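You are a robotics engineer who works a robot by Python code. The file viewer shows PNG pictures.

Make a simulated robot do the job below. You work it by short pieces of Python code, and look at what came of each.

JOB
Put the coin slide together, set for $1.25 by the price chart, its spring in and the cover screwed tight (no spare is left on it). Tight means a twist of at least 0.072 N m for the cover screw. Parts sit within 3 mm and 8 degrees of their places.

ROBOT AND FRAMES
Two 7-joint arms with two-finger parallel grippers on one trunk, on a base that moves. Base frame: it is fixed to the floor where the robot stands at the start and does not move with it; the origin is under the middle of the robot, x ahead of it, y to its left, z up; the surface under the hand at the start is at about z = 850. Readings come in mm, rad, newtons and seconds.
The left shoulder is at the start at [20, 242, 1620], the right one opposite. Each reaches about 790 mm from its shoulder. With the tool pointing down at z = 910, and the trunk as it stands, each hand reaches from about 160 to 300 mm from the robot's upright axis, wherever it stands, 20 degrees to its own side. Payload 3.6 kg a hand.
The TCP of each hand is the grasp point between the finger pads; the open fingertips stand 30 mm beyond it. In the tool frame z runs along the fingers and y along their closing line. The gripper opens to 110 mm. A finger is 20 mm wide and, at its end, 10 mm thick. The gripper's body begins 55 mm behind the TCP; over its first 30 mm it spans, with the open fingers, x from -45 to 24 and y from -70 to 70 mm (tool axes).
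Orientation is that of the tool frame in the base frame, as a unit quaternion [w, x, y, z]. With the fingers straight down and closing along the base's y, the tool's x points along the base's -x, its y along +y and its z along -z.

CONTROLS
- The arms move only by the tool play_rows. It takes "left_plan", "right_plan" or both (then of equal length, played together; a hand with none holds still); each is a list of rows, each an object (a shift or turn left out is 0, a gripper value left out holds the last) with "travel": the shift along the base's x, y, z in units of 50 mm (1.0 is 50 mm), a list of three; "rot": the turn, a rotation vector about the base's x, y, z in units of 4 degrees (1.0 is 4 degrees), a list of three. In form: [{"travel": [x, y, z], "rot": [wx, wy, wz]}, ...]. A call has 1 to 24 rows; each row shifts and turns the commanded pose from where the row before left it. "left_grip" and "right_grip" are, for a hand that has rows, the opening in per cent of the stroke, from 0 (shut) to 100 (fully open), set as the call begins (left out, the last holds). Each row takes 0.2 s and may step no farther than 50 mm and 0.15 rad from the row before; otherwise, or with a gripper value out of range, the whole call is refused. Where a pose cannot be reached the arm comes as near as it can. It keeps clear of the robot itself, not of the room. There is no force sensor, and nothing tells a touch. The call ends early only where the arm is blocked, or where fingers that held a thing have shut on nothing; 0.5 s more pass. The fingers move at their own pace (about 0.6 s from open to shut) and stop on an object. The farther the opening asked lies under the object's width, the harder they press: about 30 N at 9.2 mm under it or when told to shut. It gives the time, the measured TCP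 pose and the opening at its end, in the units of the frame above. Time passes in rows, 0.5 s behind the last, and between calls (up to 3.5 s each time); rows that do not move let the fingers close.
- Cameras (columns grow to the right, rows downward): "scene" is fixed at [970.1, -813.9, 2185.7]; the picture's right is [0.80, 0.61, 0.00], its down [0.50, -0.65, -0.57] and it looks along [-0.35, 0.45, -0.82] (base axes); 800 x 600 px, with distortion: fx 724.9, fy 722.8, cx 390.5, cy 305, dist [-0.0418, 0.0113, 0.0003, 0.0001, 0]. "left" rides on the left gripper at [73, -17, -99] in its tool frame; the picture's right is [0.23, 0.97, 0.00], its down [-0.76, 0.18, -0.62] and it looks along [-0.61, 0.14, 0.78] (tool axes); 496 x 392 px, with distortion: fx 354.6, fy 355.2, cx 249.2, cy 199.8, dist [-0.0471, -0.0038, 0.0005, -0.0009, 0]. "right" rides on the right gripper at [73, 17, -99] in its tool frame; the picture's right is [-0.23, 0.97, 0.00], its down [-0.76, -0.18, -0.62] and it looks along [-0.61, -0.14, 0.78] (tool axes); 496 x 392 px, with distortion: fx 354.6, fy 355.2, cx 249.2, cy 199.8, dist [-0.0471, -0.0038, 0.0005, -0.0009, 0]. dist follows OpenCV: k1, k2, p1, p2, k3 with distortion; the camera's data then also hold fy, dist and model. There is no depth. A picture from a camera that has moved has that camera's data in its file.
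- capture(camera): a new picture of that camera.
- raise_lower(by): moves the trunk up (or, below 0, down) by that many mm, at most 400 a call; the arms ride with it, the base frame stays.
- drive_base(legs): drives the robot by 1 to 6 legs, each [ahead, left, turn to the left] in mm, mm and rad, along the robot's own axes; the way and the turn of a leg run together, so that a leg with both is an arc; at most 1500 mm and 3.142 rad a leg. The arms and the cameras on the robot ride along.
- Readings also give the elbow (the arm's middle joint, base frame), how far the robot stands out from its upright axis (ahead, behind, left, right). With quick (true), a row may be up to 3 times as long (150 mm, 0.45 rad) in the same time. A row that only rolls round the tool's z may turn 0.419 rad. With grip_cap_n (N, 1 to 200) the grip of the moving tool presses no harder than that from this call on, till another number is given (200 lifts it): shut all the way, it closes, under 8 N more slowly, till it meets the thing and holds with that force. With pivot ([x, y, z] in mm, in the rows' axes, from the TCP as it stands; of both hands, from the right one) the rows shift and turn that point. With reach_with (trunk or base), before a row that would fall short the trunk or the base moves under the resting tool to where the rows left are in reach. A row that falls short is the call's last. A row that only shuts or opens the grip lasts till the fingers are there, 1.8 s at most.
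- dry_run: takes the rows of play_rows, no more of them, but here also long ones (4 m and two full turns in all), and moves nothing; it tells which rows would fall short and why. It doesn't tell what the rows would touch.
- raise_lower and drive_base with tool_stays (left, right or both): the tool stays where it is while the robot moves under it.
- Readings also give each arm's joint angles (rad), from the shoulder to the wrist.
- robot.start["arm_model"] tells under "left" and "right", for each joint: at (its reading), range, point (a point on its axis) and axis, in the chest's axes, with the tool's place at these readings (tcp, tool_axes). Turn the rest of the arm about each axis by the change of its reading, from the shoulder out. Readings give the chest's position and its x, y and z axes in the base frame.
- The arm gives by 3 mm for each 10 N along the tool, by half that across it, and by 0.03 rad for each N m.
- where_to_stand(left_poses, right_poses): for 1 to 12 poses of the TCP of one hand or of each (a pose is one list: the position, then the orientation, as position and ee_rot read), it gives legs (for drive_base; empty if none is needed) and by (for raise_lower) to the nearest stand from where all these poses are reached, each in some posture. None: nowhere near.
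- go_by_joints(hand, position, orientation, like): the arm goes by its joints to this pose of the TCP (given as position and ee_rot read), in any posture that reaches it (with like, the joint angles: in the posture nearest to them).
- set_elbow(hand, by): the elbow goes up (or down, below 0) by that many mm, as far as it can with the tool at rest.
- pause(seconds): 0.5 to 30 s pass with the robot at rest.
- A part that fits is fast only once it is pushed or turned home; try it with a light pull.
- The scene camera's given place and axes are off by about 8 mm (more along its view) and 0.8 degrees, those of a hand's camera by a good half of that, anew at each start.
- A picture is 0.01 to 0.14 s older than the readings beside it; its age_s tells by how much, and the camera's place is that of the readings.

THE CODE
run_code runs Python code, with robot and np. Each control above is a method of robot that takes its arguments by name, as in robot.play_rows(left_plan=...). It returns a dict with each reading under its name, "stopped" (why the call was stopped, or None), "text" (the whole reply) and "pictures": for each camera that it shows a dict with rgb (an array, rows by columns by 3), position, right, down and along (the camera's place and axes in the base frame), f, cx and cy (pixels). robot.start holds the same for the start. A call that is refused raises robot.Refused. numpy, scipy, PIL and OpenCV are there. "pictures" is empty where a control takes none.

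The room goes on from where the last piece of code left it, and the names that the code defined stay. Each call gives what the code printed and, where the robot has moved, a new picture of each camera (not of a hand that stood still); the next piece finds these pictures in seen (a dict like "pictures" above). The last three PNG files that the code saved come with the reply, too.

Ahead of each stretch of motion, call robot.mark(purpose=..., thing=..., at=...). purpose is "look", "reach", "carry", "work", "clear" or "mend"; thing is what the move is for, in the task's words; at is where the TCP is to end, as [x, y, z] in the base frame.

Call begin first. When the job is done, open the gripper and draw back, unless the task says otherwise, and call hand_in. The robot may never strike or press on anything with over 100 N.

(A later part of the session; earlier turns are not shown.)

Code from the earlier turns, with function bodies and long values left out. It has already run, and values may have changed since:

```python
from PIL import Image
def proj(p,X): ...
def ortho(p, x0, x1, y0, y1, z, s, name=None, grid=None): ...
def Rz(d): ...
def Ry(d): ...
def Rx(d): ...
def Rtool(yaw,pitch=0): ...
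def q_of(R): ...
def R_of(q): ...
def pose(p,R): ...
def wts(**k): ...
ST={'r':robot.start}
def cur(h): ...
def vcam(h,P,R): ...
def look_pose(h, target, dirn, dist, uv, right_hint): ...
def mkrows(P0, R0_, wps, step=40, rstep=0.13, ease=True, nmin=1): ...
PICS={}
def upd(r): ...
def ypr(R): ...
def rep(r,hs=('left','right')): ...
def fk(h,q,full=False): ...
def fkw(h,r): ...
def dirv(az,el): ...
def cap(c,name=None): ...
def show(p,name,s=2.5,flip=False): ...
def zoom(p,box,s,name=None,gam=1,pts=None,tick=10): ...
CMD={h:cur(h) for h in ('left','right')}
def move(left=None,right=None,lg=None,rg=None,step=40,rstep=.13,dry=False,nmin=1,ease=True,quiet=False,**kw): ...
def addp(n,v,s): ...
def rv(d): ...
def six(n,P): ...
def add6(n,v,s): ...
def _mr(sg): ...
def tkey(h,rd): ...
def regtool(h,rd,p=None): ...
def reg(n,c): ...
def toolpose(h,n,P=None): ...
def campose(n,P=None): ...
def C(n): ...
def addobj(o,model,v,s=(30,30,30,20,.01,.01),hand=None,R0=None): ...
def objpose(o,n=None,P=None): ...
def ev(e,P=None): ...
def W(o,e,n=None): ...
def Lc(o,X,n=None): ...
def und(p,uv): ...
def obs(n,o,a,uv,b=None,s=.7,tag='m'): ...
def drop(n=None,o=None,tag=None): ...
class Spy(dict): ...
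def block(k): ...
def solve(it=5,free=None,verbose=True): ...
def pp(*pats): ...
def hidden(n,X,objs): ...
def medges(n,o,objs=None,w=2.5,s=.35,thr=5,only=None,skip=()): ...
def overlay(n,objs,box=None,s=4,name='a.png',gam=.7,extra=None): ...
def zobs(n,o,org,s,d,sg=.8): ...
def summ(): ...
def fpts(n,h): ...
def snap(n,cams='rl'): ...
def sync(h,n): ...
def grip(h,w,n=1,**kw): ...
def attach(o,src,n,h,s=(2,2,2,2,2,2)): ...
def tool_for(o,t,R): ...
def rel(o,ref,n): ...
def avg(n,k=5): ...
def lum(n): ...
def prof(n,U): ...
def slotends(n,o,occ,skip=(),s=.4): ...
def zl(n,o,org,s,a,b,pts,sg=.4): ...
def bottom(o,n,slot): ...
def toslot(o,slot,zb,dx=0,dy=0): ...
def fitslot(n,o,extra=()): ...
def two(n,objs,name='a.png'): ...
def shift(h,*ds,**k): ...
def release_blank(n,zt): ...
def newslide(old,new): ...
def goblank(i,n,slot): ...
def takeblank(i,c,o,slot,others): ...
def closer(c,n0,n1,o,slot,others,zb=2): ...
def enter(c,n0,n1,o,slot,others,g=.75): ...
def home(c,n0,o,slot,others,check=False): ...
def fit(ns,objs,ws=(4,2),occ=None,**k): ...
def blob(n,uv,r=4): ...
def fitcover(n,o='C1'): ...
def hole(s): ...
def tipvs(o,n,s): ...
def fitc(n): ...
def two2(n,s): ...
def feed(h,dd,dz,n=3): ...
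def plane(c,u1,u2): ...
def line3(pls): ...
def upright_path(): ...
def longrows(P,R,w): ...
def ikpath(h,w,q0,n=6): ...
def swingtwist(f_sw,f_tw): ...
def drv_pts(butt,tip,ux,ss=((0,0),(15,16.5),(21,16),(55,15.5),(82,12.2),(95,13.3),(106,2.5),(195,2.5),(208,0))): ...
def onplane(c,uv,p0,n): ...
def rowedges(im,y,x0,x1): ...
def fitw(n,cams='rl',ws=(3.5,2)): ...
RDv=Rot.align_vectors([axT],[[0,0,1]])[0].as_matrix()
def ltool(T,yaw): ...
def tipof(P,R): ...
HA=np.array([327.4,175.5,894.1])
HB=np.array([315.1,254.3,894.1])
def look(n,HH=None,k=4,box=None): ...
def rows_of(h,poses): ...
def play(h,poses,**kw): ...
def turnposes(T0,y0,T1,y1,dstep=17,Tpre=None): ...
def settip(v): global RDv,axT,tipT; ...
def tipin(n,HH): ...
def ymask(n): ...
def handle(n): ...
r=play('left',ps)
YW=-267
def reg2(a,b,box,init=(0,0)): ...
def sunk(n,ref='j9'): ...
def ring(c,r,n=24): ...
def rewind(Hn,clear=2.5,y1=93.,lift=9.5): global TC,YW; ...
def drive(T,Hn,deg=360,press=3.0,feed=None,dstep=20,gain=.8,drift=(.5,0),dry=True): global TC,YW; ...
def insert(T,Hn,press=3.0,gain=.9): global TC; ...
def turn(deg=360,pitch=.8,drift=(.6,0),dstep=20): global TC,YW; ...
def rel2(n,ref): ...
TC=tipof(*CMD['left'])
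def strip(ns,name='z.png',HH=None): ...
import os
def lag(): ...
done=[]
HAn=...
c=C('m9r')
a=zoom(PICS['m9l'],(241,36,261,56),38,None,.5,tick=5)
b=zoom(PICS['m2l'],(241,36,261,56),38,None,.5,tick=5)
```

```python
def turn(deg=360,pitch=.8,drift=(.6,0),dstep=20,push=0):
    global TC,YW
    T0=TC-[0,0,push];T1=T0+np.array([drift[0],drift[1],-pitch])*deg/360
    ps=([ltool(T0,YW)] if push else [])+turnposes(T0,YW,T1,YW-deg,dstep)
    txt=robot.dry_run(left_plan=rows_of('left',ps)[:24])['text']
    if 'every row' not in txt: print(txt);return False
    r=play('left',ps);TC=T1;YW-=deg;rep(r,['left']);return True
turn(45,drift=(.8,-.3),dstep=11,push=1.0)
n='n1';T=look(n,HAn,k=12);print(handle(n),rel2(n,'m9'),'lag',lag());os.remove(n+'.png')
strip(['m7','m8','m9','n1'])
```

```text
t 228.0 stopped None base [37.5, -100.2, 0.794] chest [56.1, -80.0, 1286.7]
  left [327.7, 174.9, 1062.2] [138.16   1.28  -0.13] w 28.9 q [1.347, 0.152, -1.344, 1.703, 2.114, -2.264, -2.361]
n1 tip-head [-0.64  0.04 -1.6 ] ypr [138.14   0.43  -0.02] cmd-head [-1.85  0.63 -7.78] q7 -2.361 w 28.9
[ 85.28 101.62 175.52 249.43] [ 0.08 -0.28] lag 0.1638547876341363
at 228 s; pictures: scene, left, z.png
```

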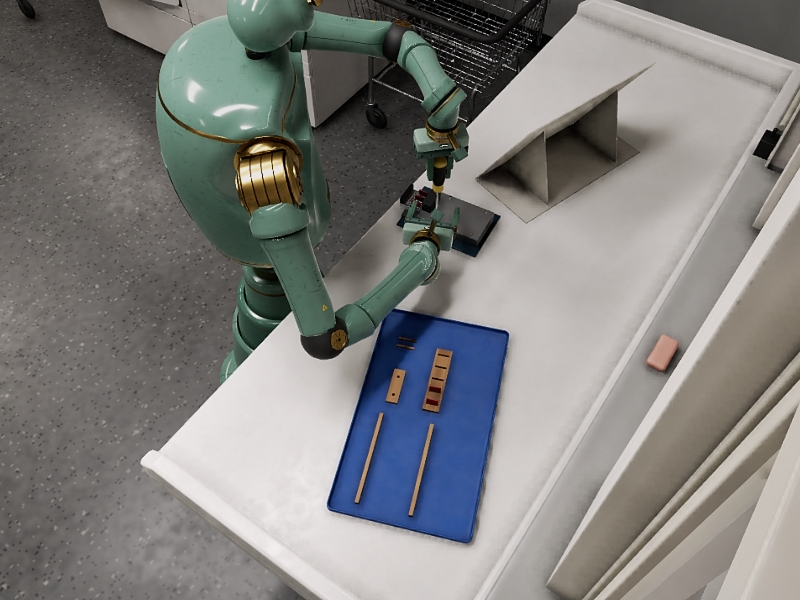

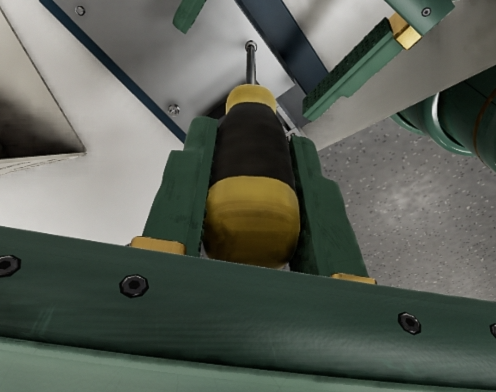

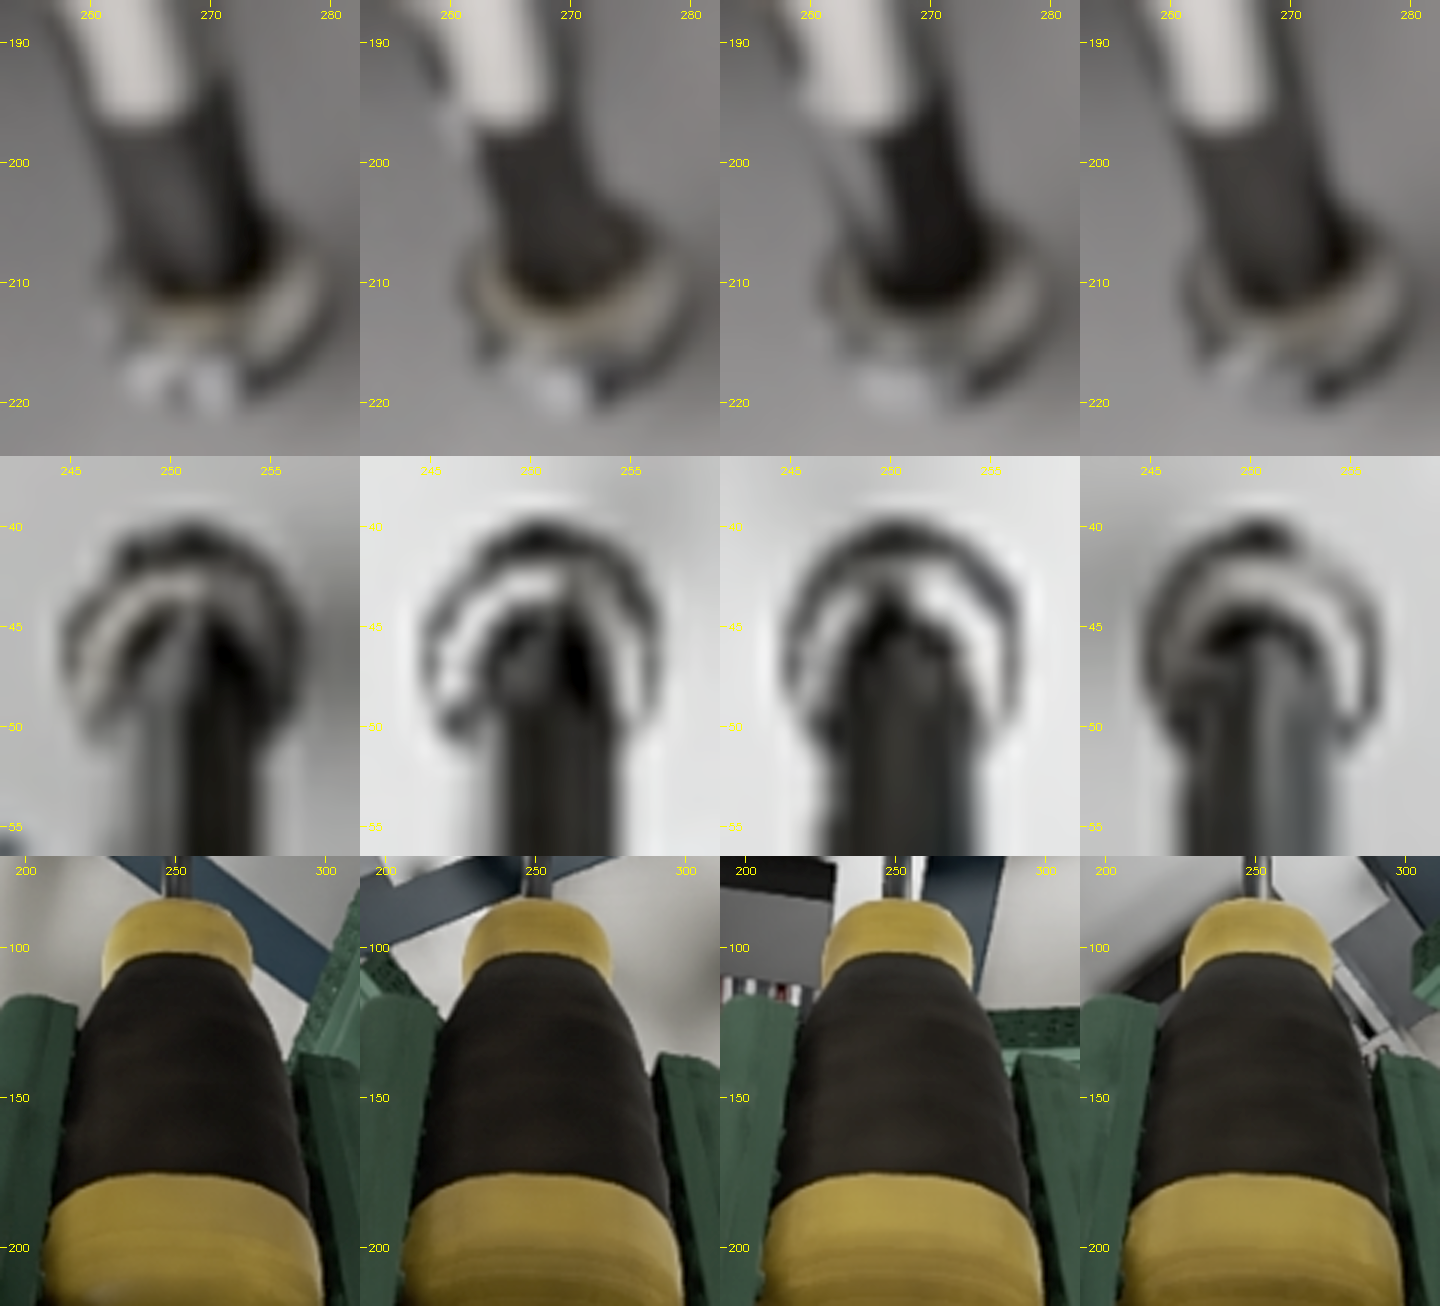

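```python
turn(45,drift=(.8,-.3),dstep=11,push=1.5)
n='n2';T=look(n,HAn,k=12);print(handle(n),rel2(n,'m9'),rel2(n,'m3'),'lag',lag());os.remove(n+'.png')
sunk('n2','m3')
strip(['k7','m3','n1','n2'])
```

```text
t 229.8 stopped None base [37.5, -100.2, 0.794] chest [55.5, -80.0, 1286.2]
  left [327.2, 175.0, 1062.1] [93.    1.05 -0.11] w 28.9 q [1.192, 0.108, -1.175, 1.714, 2.154, -2.55, -3.004]
n2 tip-head [-0.34 -0.24 -1.88] ypr [93.06  0.29  0.02] cmd-head [-1.75  0.59 -9.38] q7 -3.004 w 28.9
[ 84.78 101.76 175.38 251.09] [-0.01  0.37] [-0.01  1.11] lag 4.412011890053691e-05
n2 gate (array([ 0.33, -0.37]), np.float64(0.996)) B (array([ 0.2 , -0.11]), np.float64(0.993)) shaft (array([0.3, 0.7]), np.float64(0.996)) head (array([0.35, 0.74]), np.float64(0.968))
at 230 s; pictures: scene, left, z.png
```

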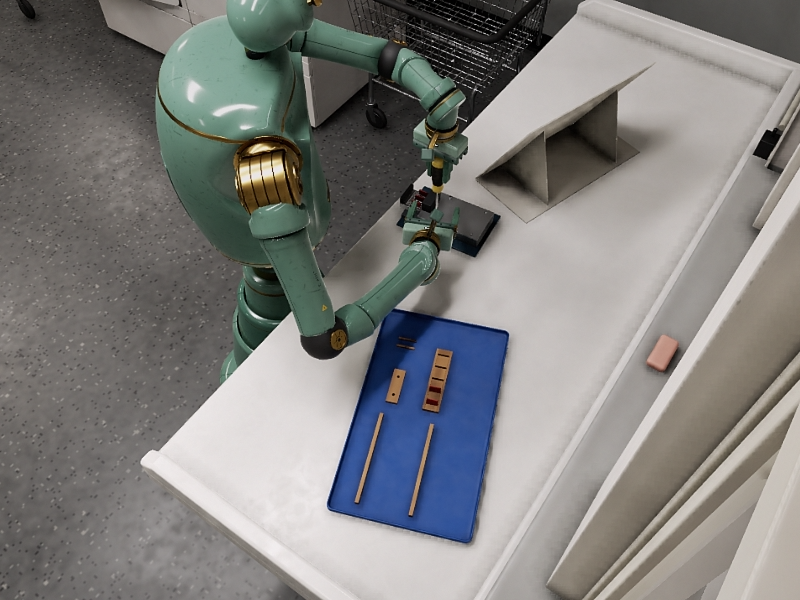

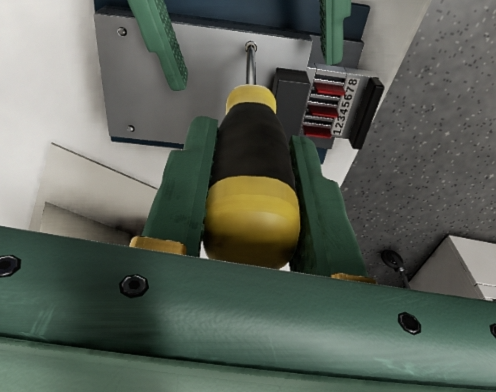

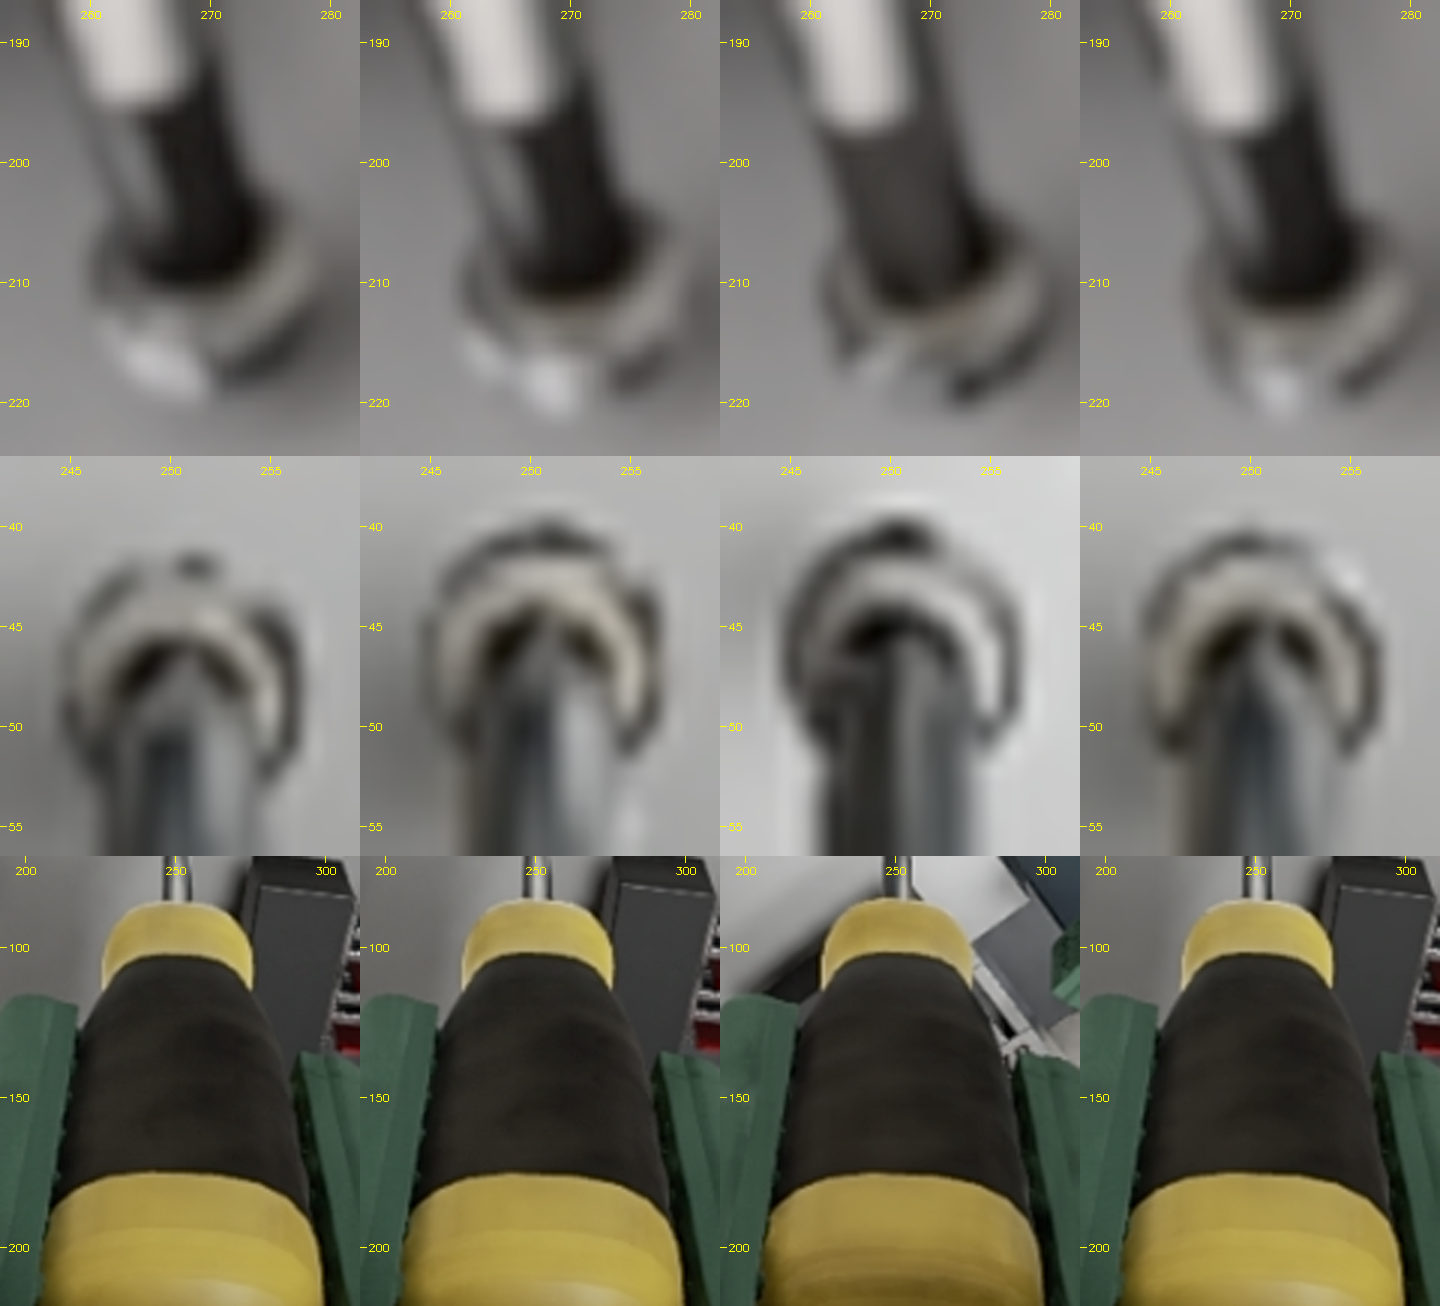

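```python
HAn=HA-[0,0,4.15]
settip([2.6,.2,174.0]);TC=tipof(*CMD['left']);OFF=np.array([-2.6,.8,.3])
rewind(HAn,clear=3,lift=12.5)
T=look('n3',HAn,k=10);print(handle('n3'))
insert(T,HAn,press=4.0)
T=look('n4',HAn);d=rel2('n4','n2');print(d,rel2('n4','m5'),'lag',lag());os.remove('n4.png')
if np.abs(d).max()<.9 and turn(90,drift=(.8,-.3),dstep=13):
    n='n5';T=look(n,HAn,k=8);print(handle(n),rel2(n,'n4'),rel2(n,'m6'),'lag',lag());os.remove(n+'.png')
    strip(['m5','m6','n4','n5'])
```

```text
t 233.9 stopped None base [37.5, -100.2, 0.794] chest [56.6, -79.9, 1286.3]
  left [326.2, 174.4, 1067.2] [93.    0.49  0.15] w 28.9 q [2.105, 0.014, -2.175, 1.721, 2.334, -1.148, 2.562]
n3 tip-head [-0.97 -1.38  4.  ] ypr [93.   -0.21  0.19] cmd-head [-2.6  0.8  3.3] q7 2.562 w 28.9
[ 84.5  101.7  175.26 251.08]
n4 tip-head [-0.24 -0.07 -1.85] ypr [92.83 -0.13 -0.  ] cmd-head [-1.73  2.05 -7.  ] q7 2.559 w 28.9
[ 0.   -0.39] [0.52 1.06] lag -0.2441827676707078
t 236.8 stopped None base [37.5, -100.1, 0.794] chest [56.2, -79.9, 1285.9]
  left [328.2, 176.0, 1061.8] [ 4.13  0.68 -0.14] w 29.0 q [1.852, 0.141, -1.909, 1.719, 2.152, -1.459, 1.213]
n5 tip-head [-0.4   0.09 -2.36] ypr [ 4.13 -0.07 -0.08] cmd-head [-1.53  1.97 -7.2 ] q7 1.213 w 29.0
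[ 78.19 101.5  176.1  251.17] [0.07 0.16] [0.29 0.77] lag 1.1269987765833207
at 237 s; pictures: scene, left, n3.png, z.png
```

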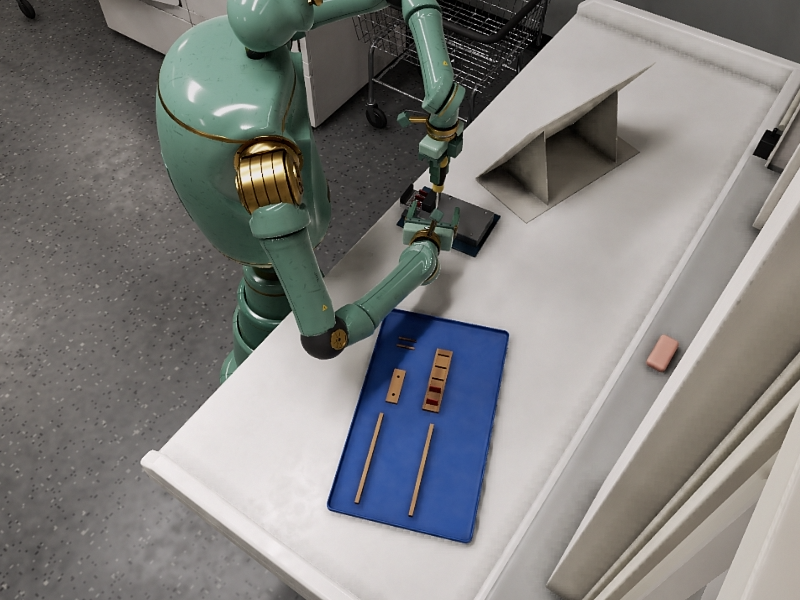

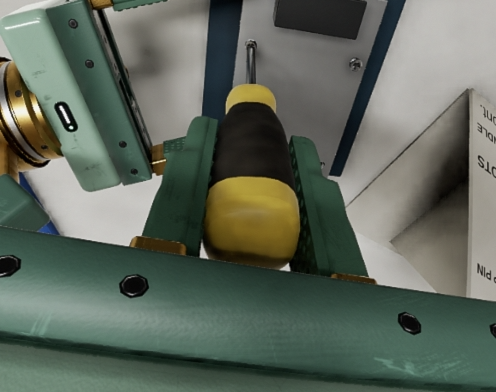

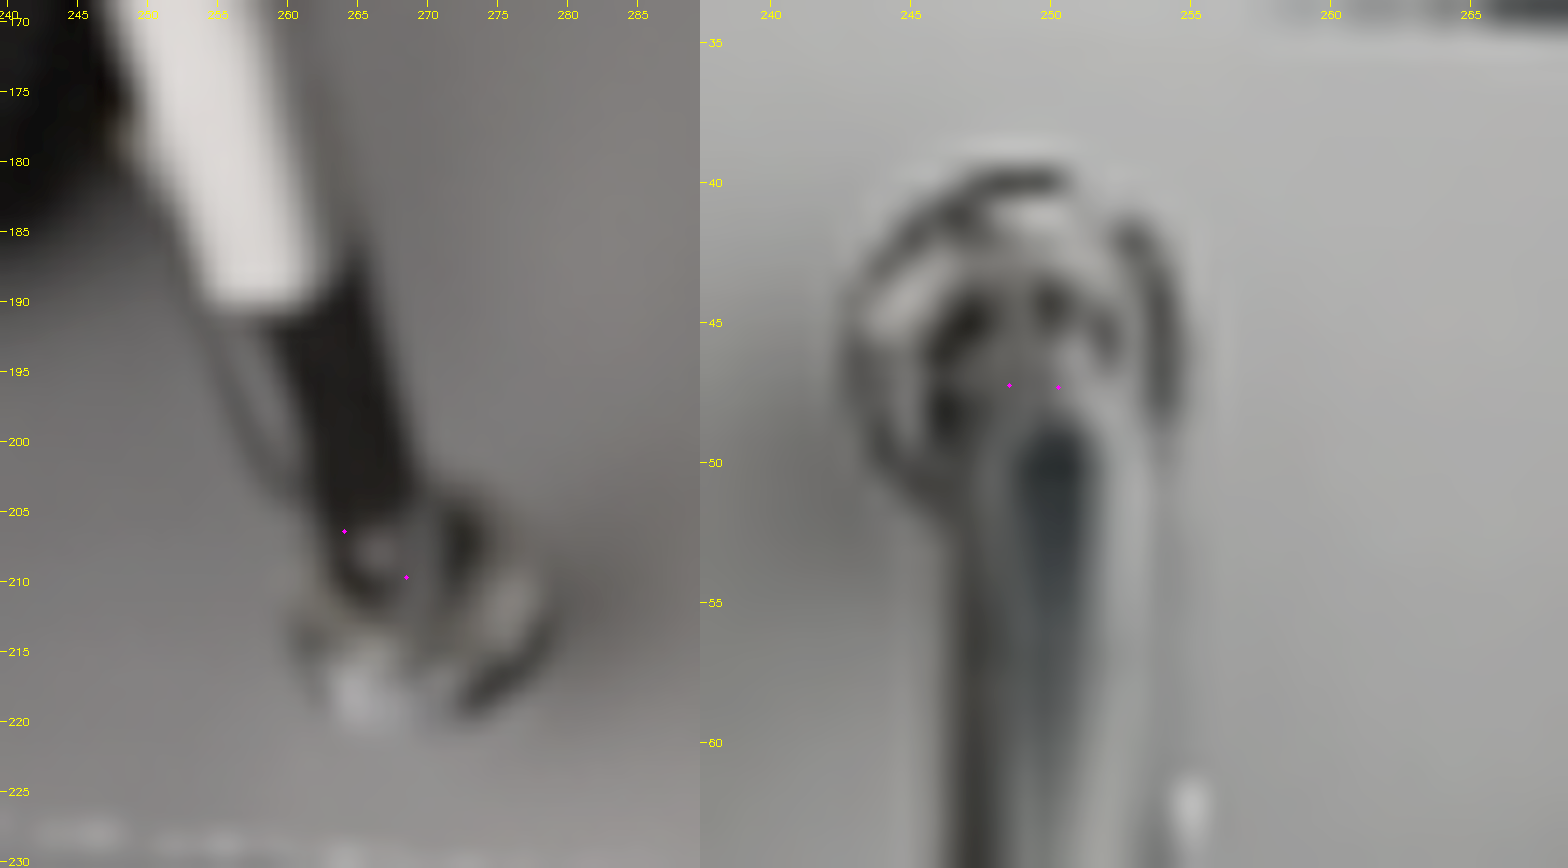

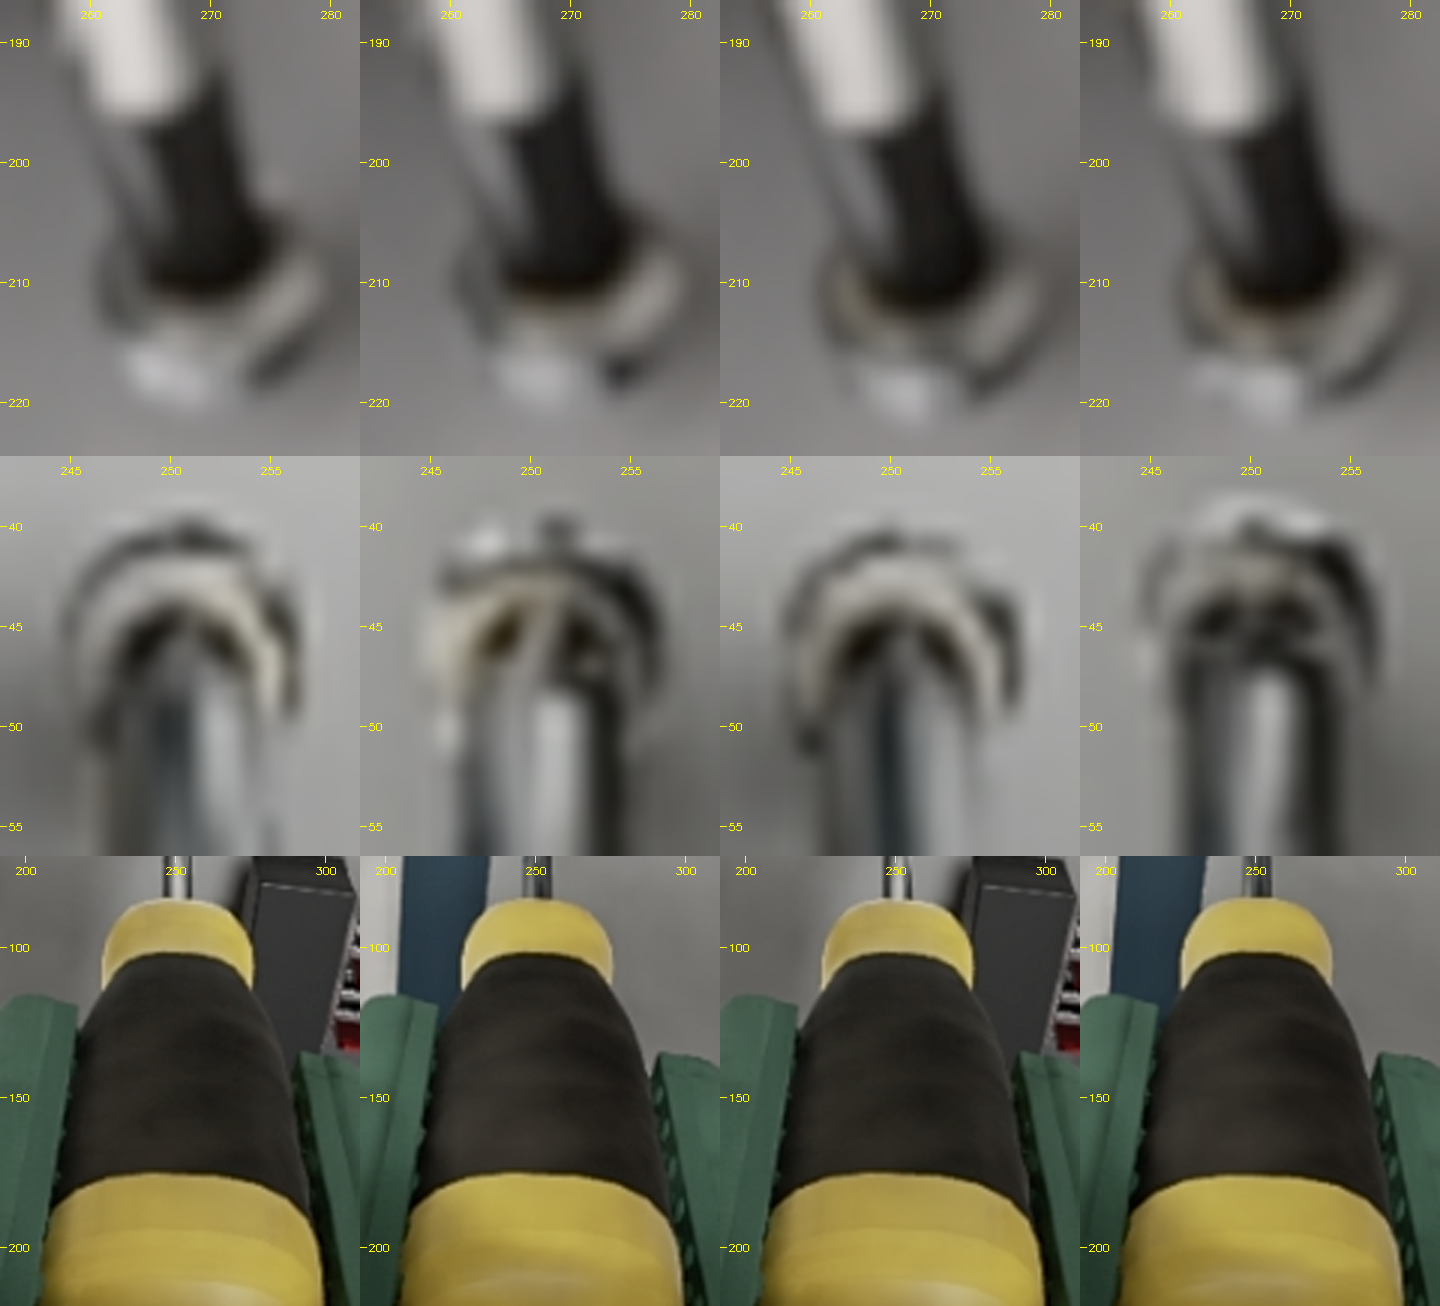

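```python
print(tipin('n5',HA))
settip([3.0,.2,173.7]);TC=tipof(*CMD['left']);OFF=np.array([-2.2,1.0,.3])
robot.mark(purpose='work',thing='second cover screw',at=[315,254,1066])
HBn=HB.copy()
Tup=TC+[0,0,15];T1=HB+[0,0,4]+OFF
ps=[ltool(TC+[0,0,4],YW+1.2),ltool(TC+[0,0,11],YW+1.2)]+turnposes(Tup,YW+1.2,T1,93,15)
r=play('left',ps);TC=T1;YW=93.;rep(r,['left'])
T=look('o1',HB,k=8);print(handle('o1'))
zoom(PICS['o1r'],(235,60,335,240),7,'z.png',.7)
```

```text
[  2.21   0.09 174.  ]
Traceback (most recent call last):
  File "code112", line 7, in <module>
    r=play('left',ps);TC=T1;YW=93.;rep(r,['left'])
  File "code95", line 6, in play
    r=upd(robot.play_rows(**{h+'_plan':rows[i:i+24]},**kw))
          ~~~~~~~~~~~~~~~^^^^^^^^^^^^^^^^^^^^^^^^^^^^^^^^^
Refused: row 4 steps farther than a row can; nothing moved
at 237 s; pictures: scene
```

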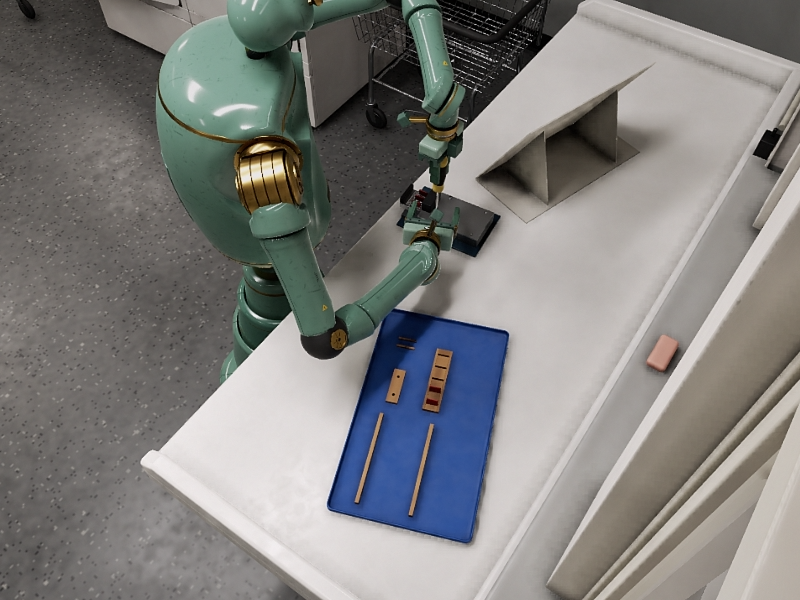

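```python
ps=[ltool(TC+[0,0,4],YW+1.2),ltool(TC+[0,0,11],YW+1.2)]+turnposes(Tup,YW+1.2,T1,93,8.3)
print(robot.dry_run(left_plan=rows_of('left',ps)+longrows(*ps[-1],[ltool(T1-[0,0,10],93-60*i) for i in range(1,7)]))['text'])
r=play('left',ps);TC=T1;YW=93.;rep(r,['left'])
T=look('o1',HB,k=8);print(handle('o1'))
zoom(PICS['o1r'],(235,60,335,240),7,'z.png',.7)
```

```text
every row is in reach
t 239.9 stopped None base [37.5, -100.2, 0.794] chest [56.3, -79.4, 1285.7]
  left [315.2, 254.8, 1073.9] [92.92  0.81  0.14] w 28.8 q [2.08, 0.188, -2.203, 1.682, 2.327, -1.22, 2.402]
o1 tip-head [-0.75  0.23  5.27] ypr [92.88 -0.01  0.23] cmd-head [-2.2  1.   4.3] q7 2.402 w 28.8
[ 79.43 101.33 176.13 250.81]
at 240 s; pictures: scene, left, o1.png, z.png
```

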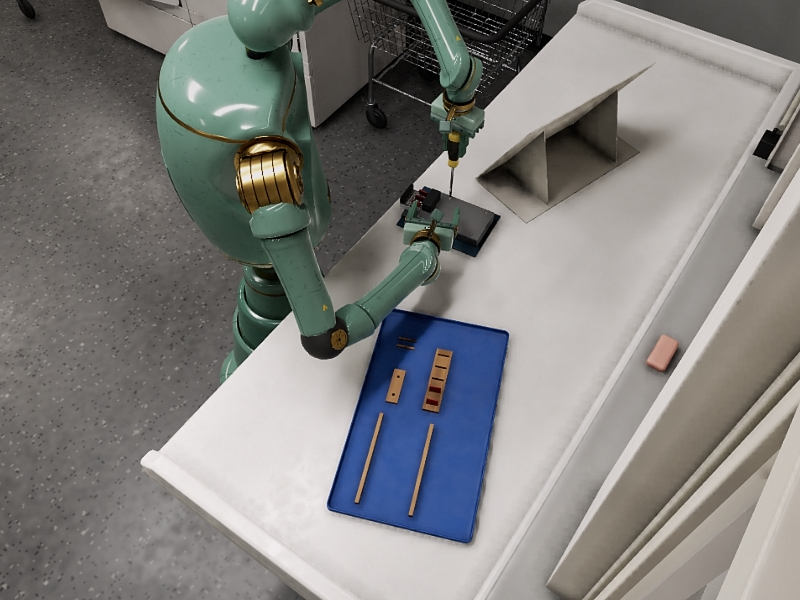

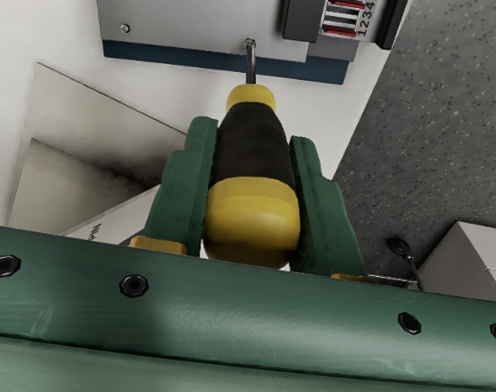

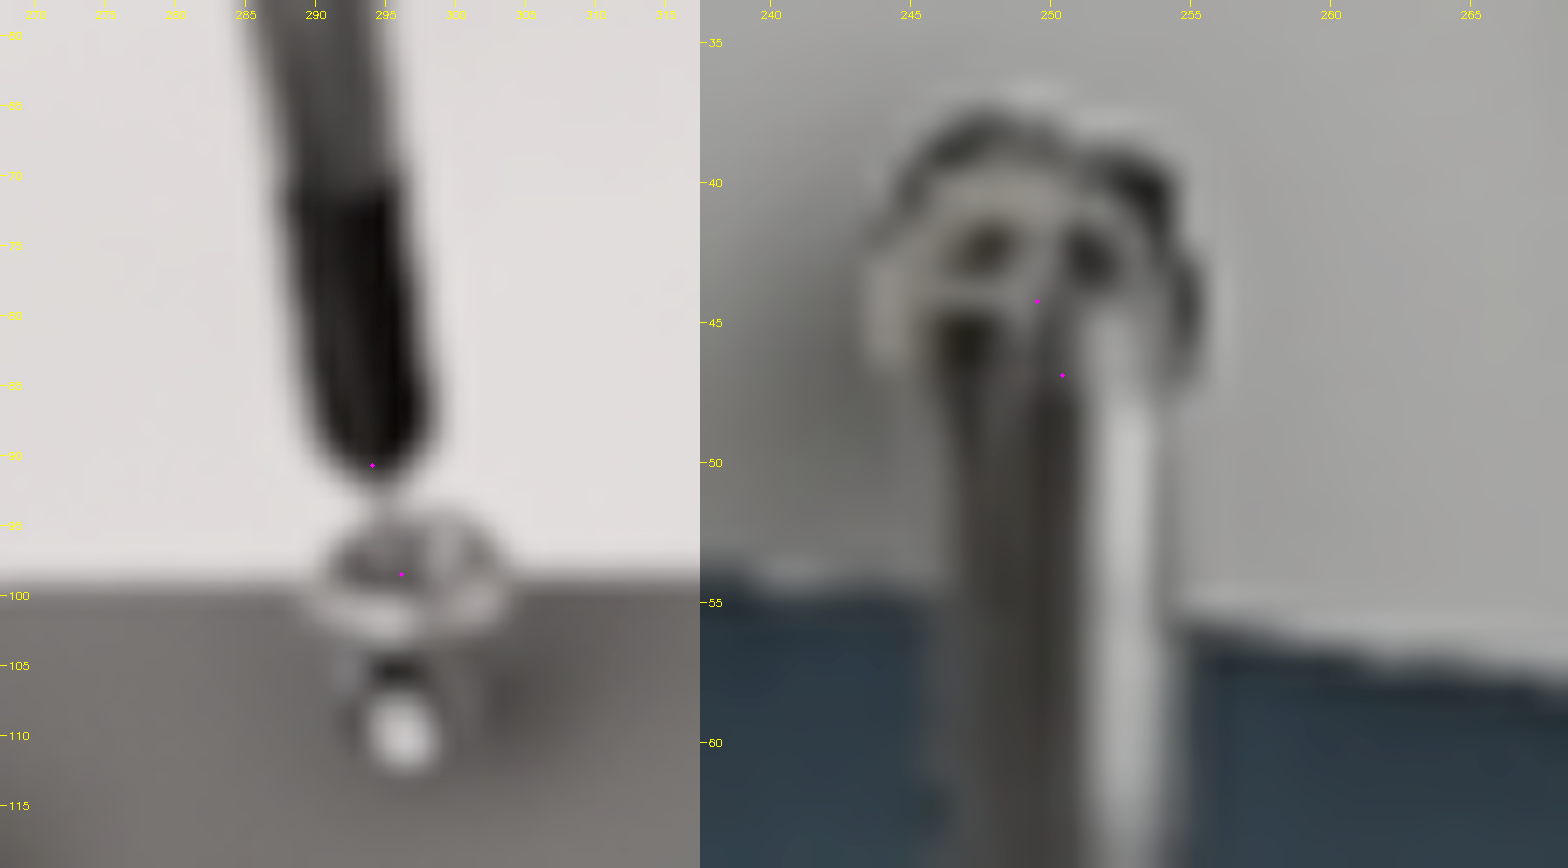

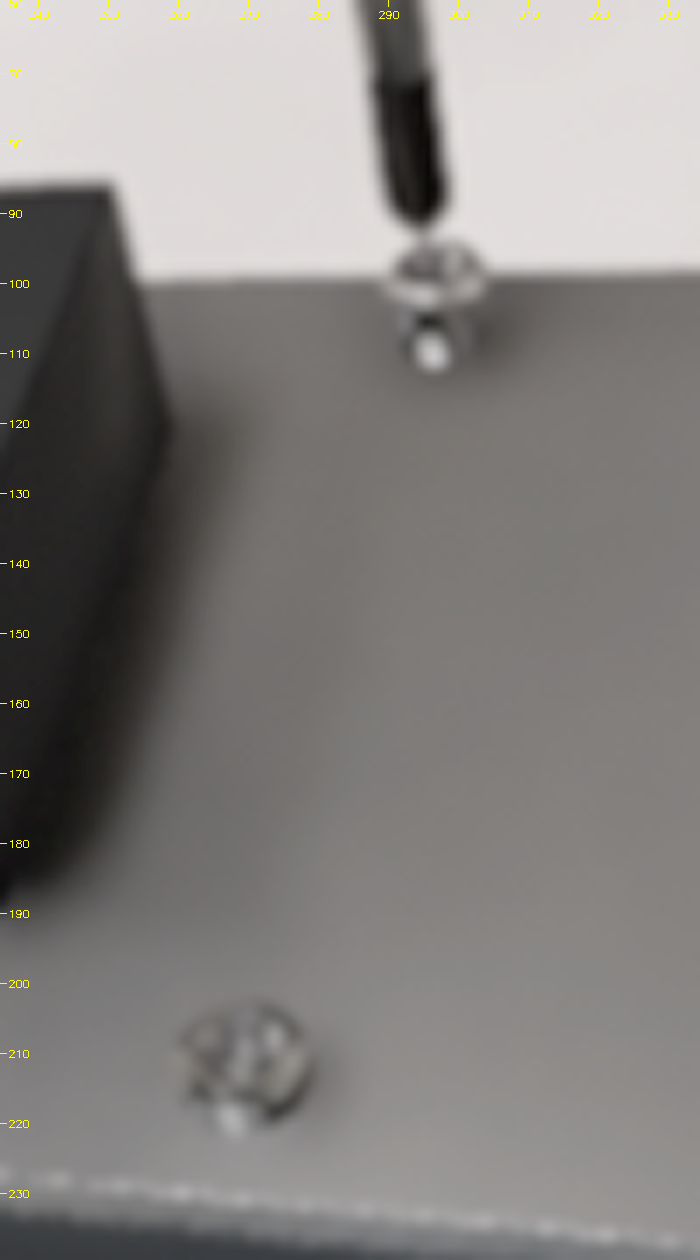

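```python
def shaftrow(n):
    g=PICS[n+'r']['rgb'].astype(float).mean(2)
    v=g[72:92,291:296].mean(1);d=-np.gradient(v);i=np.argmax(d[1:-1])+1;s=72+i+.5*(d[i-1]-d[i+1])/(d[i-1]-2*d[i]+d[i+1])
    e=[]
    for x0 in (268,315):
        v=g[92:107,x0:x0+12].mean(1);lo,hi=v[-3:].mean(),v[:3].mean();e.append(91.5+np.clip((v-lo)/(hi-lo),0,1).sum())
    return round(s-np.mean(e),2)
insert(T,HBn,press=3.2)
T=look('o2',HBn);print(shaftrow('o2'),'lag',lag())
if (T-HBn)[2]<-1.1 and turn(360,drift=(.5,-.5)):
    HBn=HBn-[0,0,.8]
    n='o3';T=look(n,HBn);print(handle(n),tipin(n,HB),shaftrow(n),'lag',lag())
```

```text
o2 tip-head [-0.29  0.93 -1.56] ypr [92.76  0.44  0.23] cmd-head [-1.53  0.79 -6.47] q7 2.407 w 28.8
-17.26 lag -0.2441466143790194
t 244.9 stopped None base [37.4, -100.2, 0.794] chest [55.5, -80.4, 1285.4]
  left [315.6, 254.0, 1065.4] [93.08  1.14  0.13] w 28.8 q [1.1, 0.197, -0.969, 1.676, 2.265, -2.822, -3.025]
o3 tip-head [-0.46  0.05 -1.74] ypr [93.09  0.31  0.27] cmd-head [-1.03  0.29 -6.47] q7 -3.025 w 28.8
[ 78.65 101.74 175.82 250.83] [  3.07  -0.26 173.7 ] -16.26 lag 0.07999428853008794
at 245 s; pictures: scene, left, o2.png, o3.png
```

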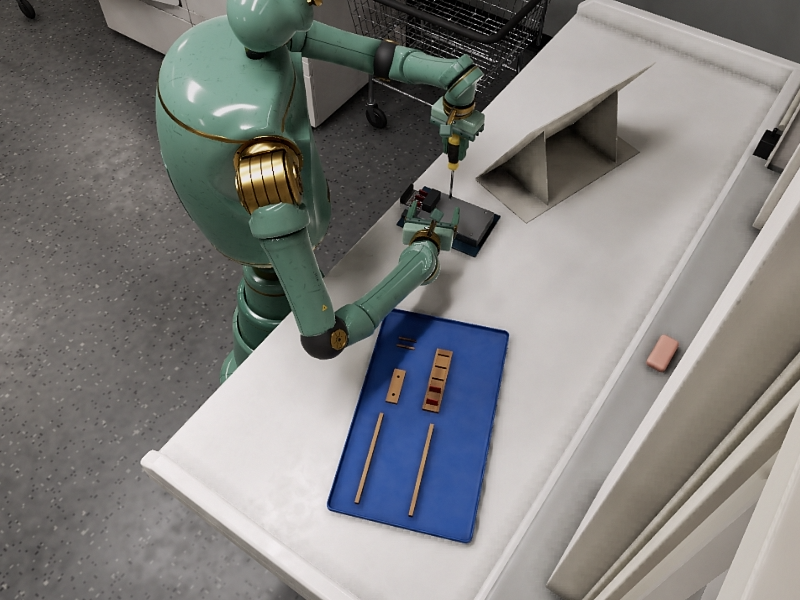

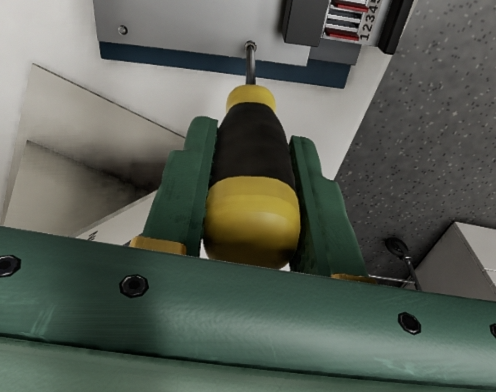

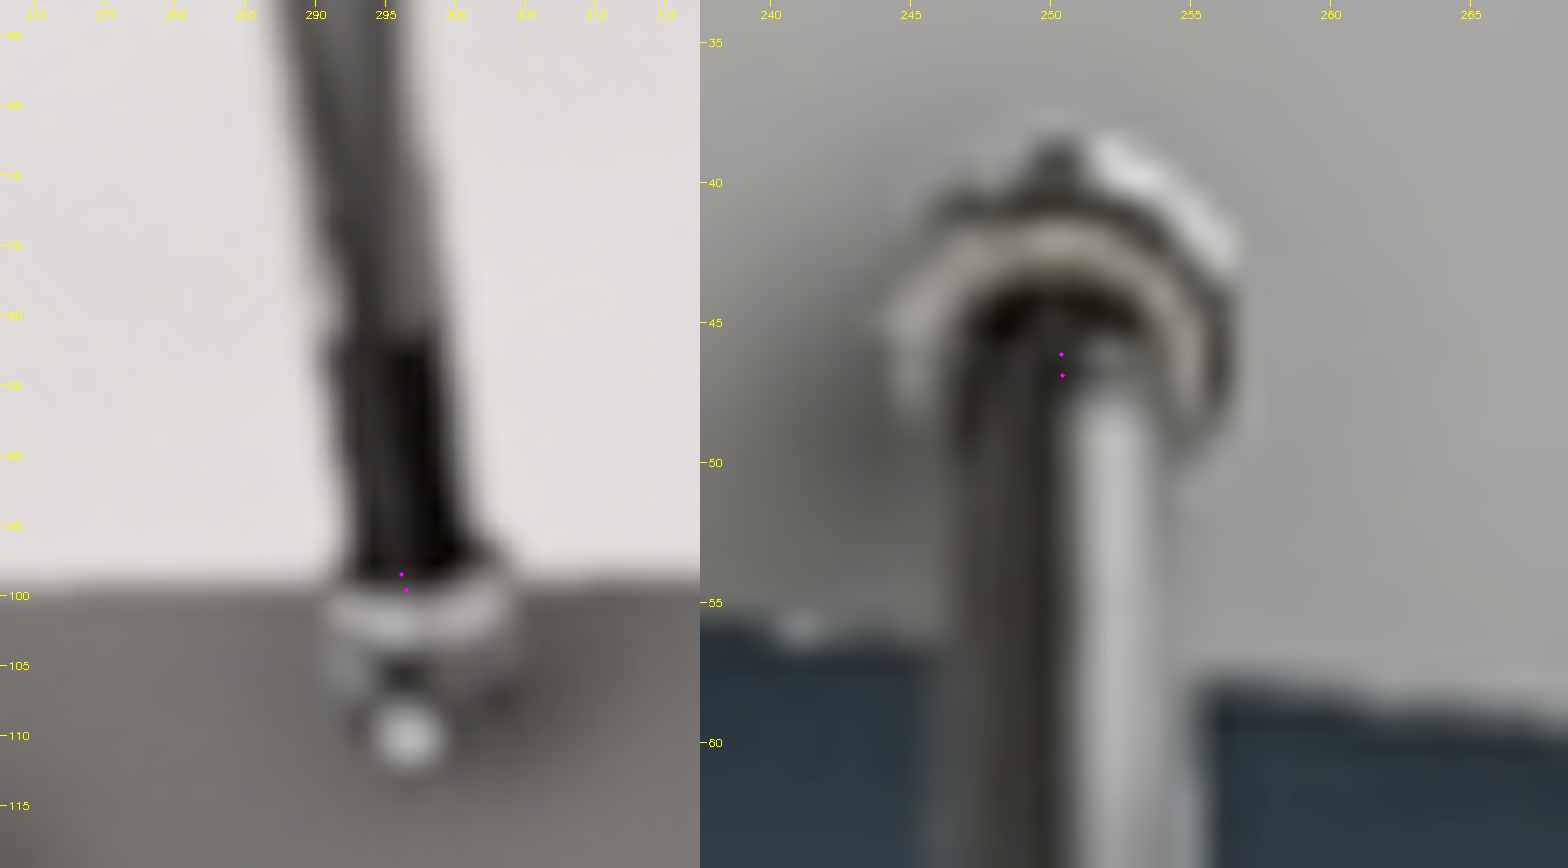

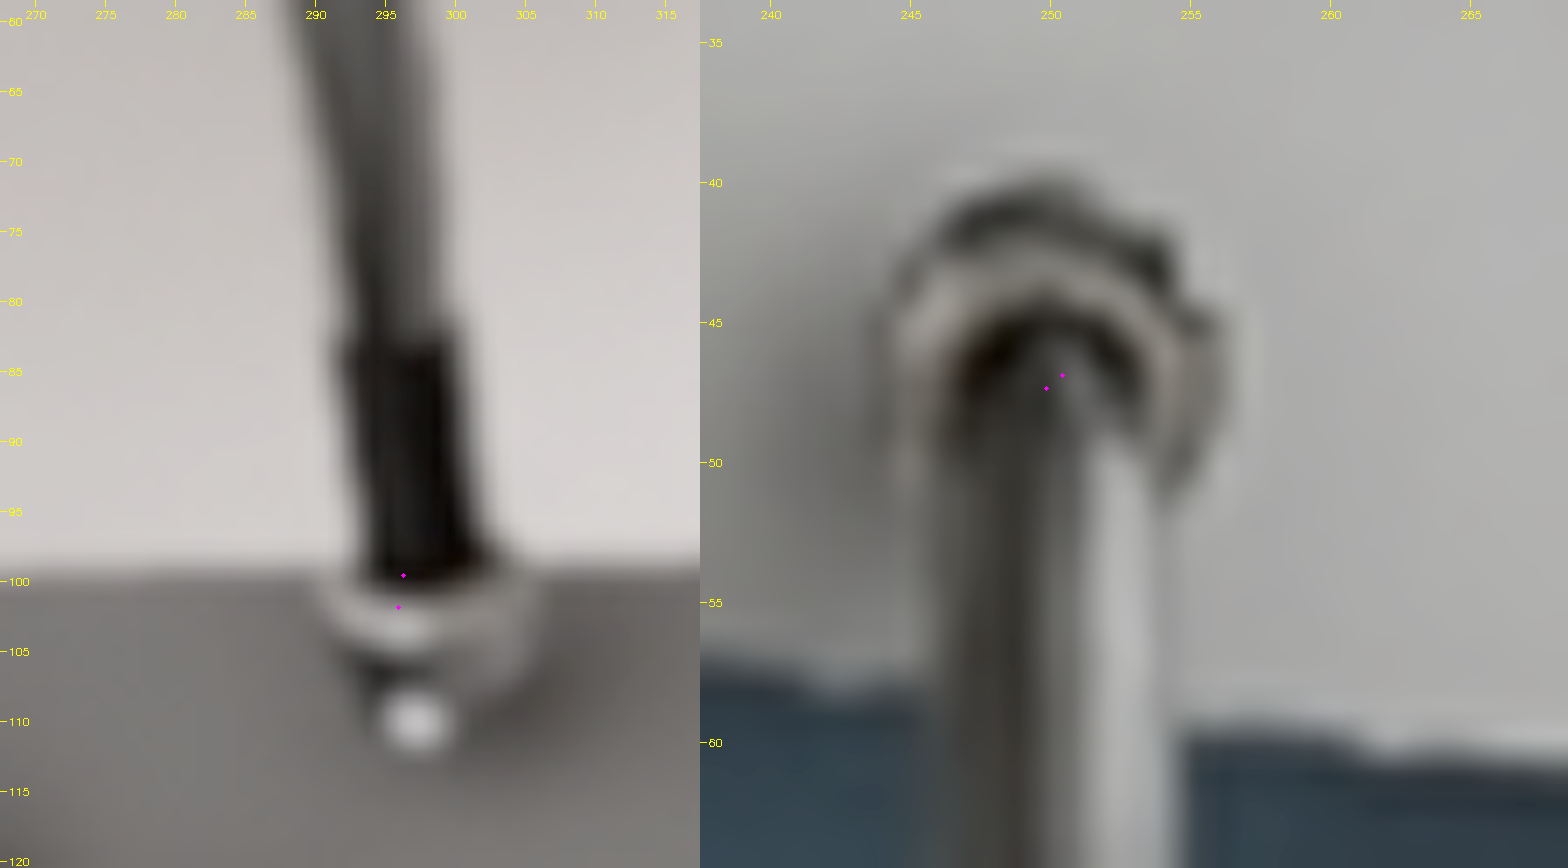

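```python
def shaftrow(n):
    g=PICS[n+'r']['rgb'].astype(float).mean(2)
    w=np.clip(150-g[86:90,285:310],0,None).mean(0);xc=int(round(285+w@np.arange(25)/w.sum()))
    v=g[72:93,xc-1:xc+3].mean(1);d=-np.gradient(v);i=np.argmax(d[1:-1])+1;s=72+i+.5*(d[i-1]-d[i+1])/(d[i-1]-2*d[i]+d[i+1])
    e=[]
    for x0 in (268,315):
        v=g[92:107,x0:x0+12].mean(1);lo,hi=v[-3:].mean(),v[:3].mean();e.append(91.5+np.clip((v-lo)/(hi-lo),0,1).sum())
    return round(s-np.mean(e),2)
print(shaftrow('o2'),shaftrow('o3'))
def cycle(tag,prev,y1,deg,**k):
    global HBn,TC,T,OFF
    rewind(HBn,clear=2.7,lift=10,y1=y1)
    T=look(tag+'a',HBn);OFF=OFF-.5*(T-HBn-[0,0,2.7])
    if np.linalg.norm((T-HBn)[:2])>2.5:print('far');return False
    insert(T,HBn,press=3.0)
    T=look(tag+'b',HBn);d=shaftrow(tag+'b')-shaftrow(prev);print('seat',d);os.remove(tag+'b.png')
    if abs(d)>.8 or not turn(deg,drift=(.5,-.5),**k):return False
    HBn=HBn-[0,0,.8*deg/360]
    n=tag+'c';T=look(n,HBn);print(handle(n),tipin(n,HB),shaftrow(n),'lag',lag());return True
settip([2.7,0,173.5]);TC=tipof(*CMD['left']);OFF=np.array([-1.6,.6,0.])
cycle('o4','o3',93.,345)
```

```text
-17.52 -16.09
t 249.1 stopped None base [37.5, -100.2, 0.794] chest [56.0, -79.6, 1284.9]
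  left [315.2, 253.9, 1070.2] [92.75  0.89  0.06] w 29.1 q [1.944, 0.265, -2.023, 1.681, 2.229, -1.412, 2.529]
o4a tip-head [ 0.72 -0.26  4.01] ypr [92.7   0.13  0.12] cmd-head [-1.6  0.6  2.7] q7 2.529 w 29.1
o4b tip-head [-0.2   0.28 -1.3 ] ypr [92.83  0.36  0.01] cmd-head [-2.25  0.84 -6.61] q7 2.532 w 29.1
seat -0.07000000000000028
t 254.1 stopped None base [37.5, -100.1, 0.794] chest [55.6, -80.4, 1284.9]
  left [314.5, 254.1, 1064.5] [108.23   1.05  -0.09] w 29.1 q [1.185, 0.251, -1.084, 1.679, 2.152, -2.56, -2.93]
o4c tip-head [-0.33  0.89 -1.51] ypr [108.25   0.31  -0.12] cmd-head [-1.77  0.36 -6.61] q7 -2.93 w 29.1
[ 74.28 101.55 175.98 251.18] [  3.65  -0.04 173.48] -15.23 lag 0.23135982491407958
at 254 s; pictures: scene, left, o4a.png, o4c.png
```

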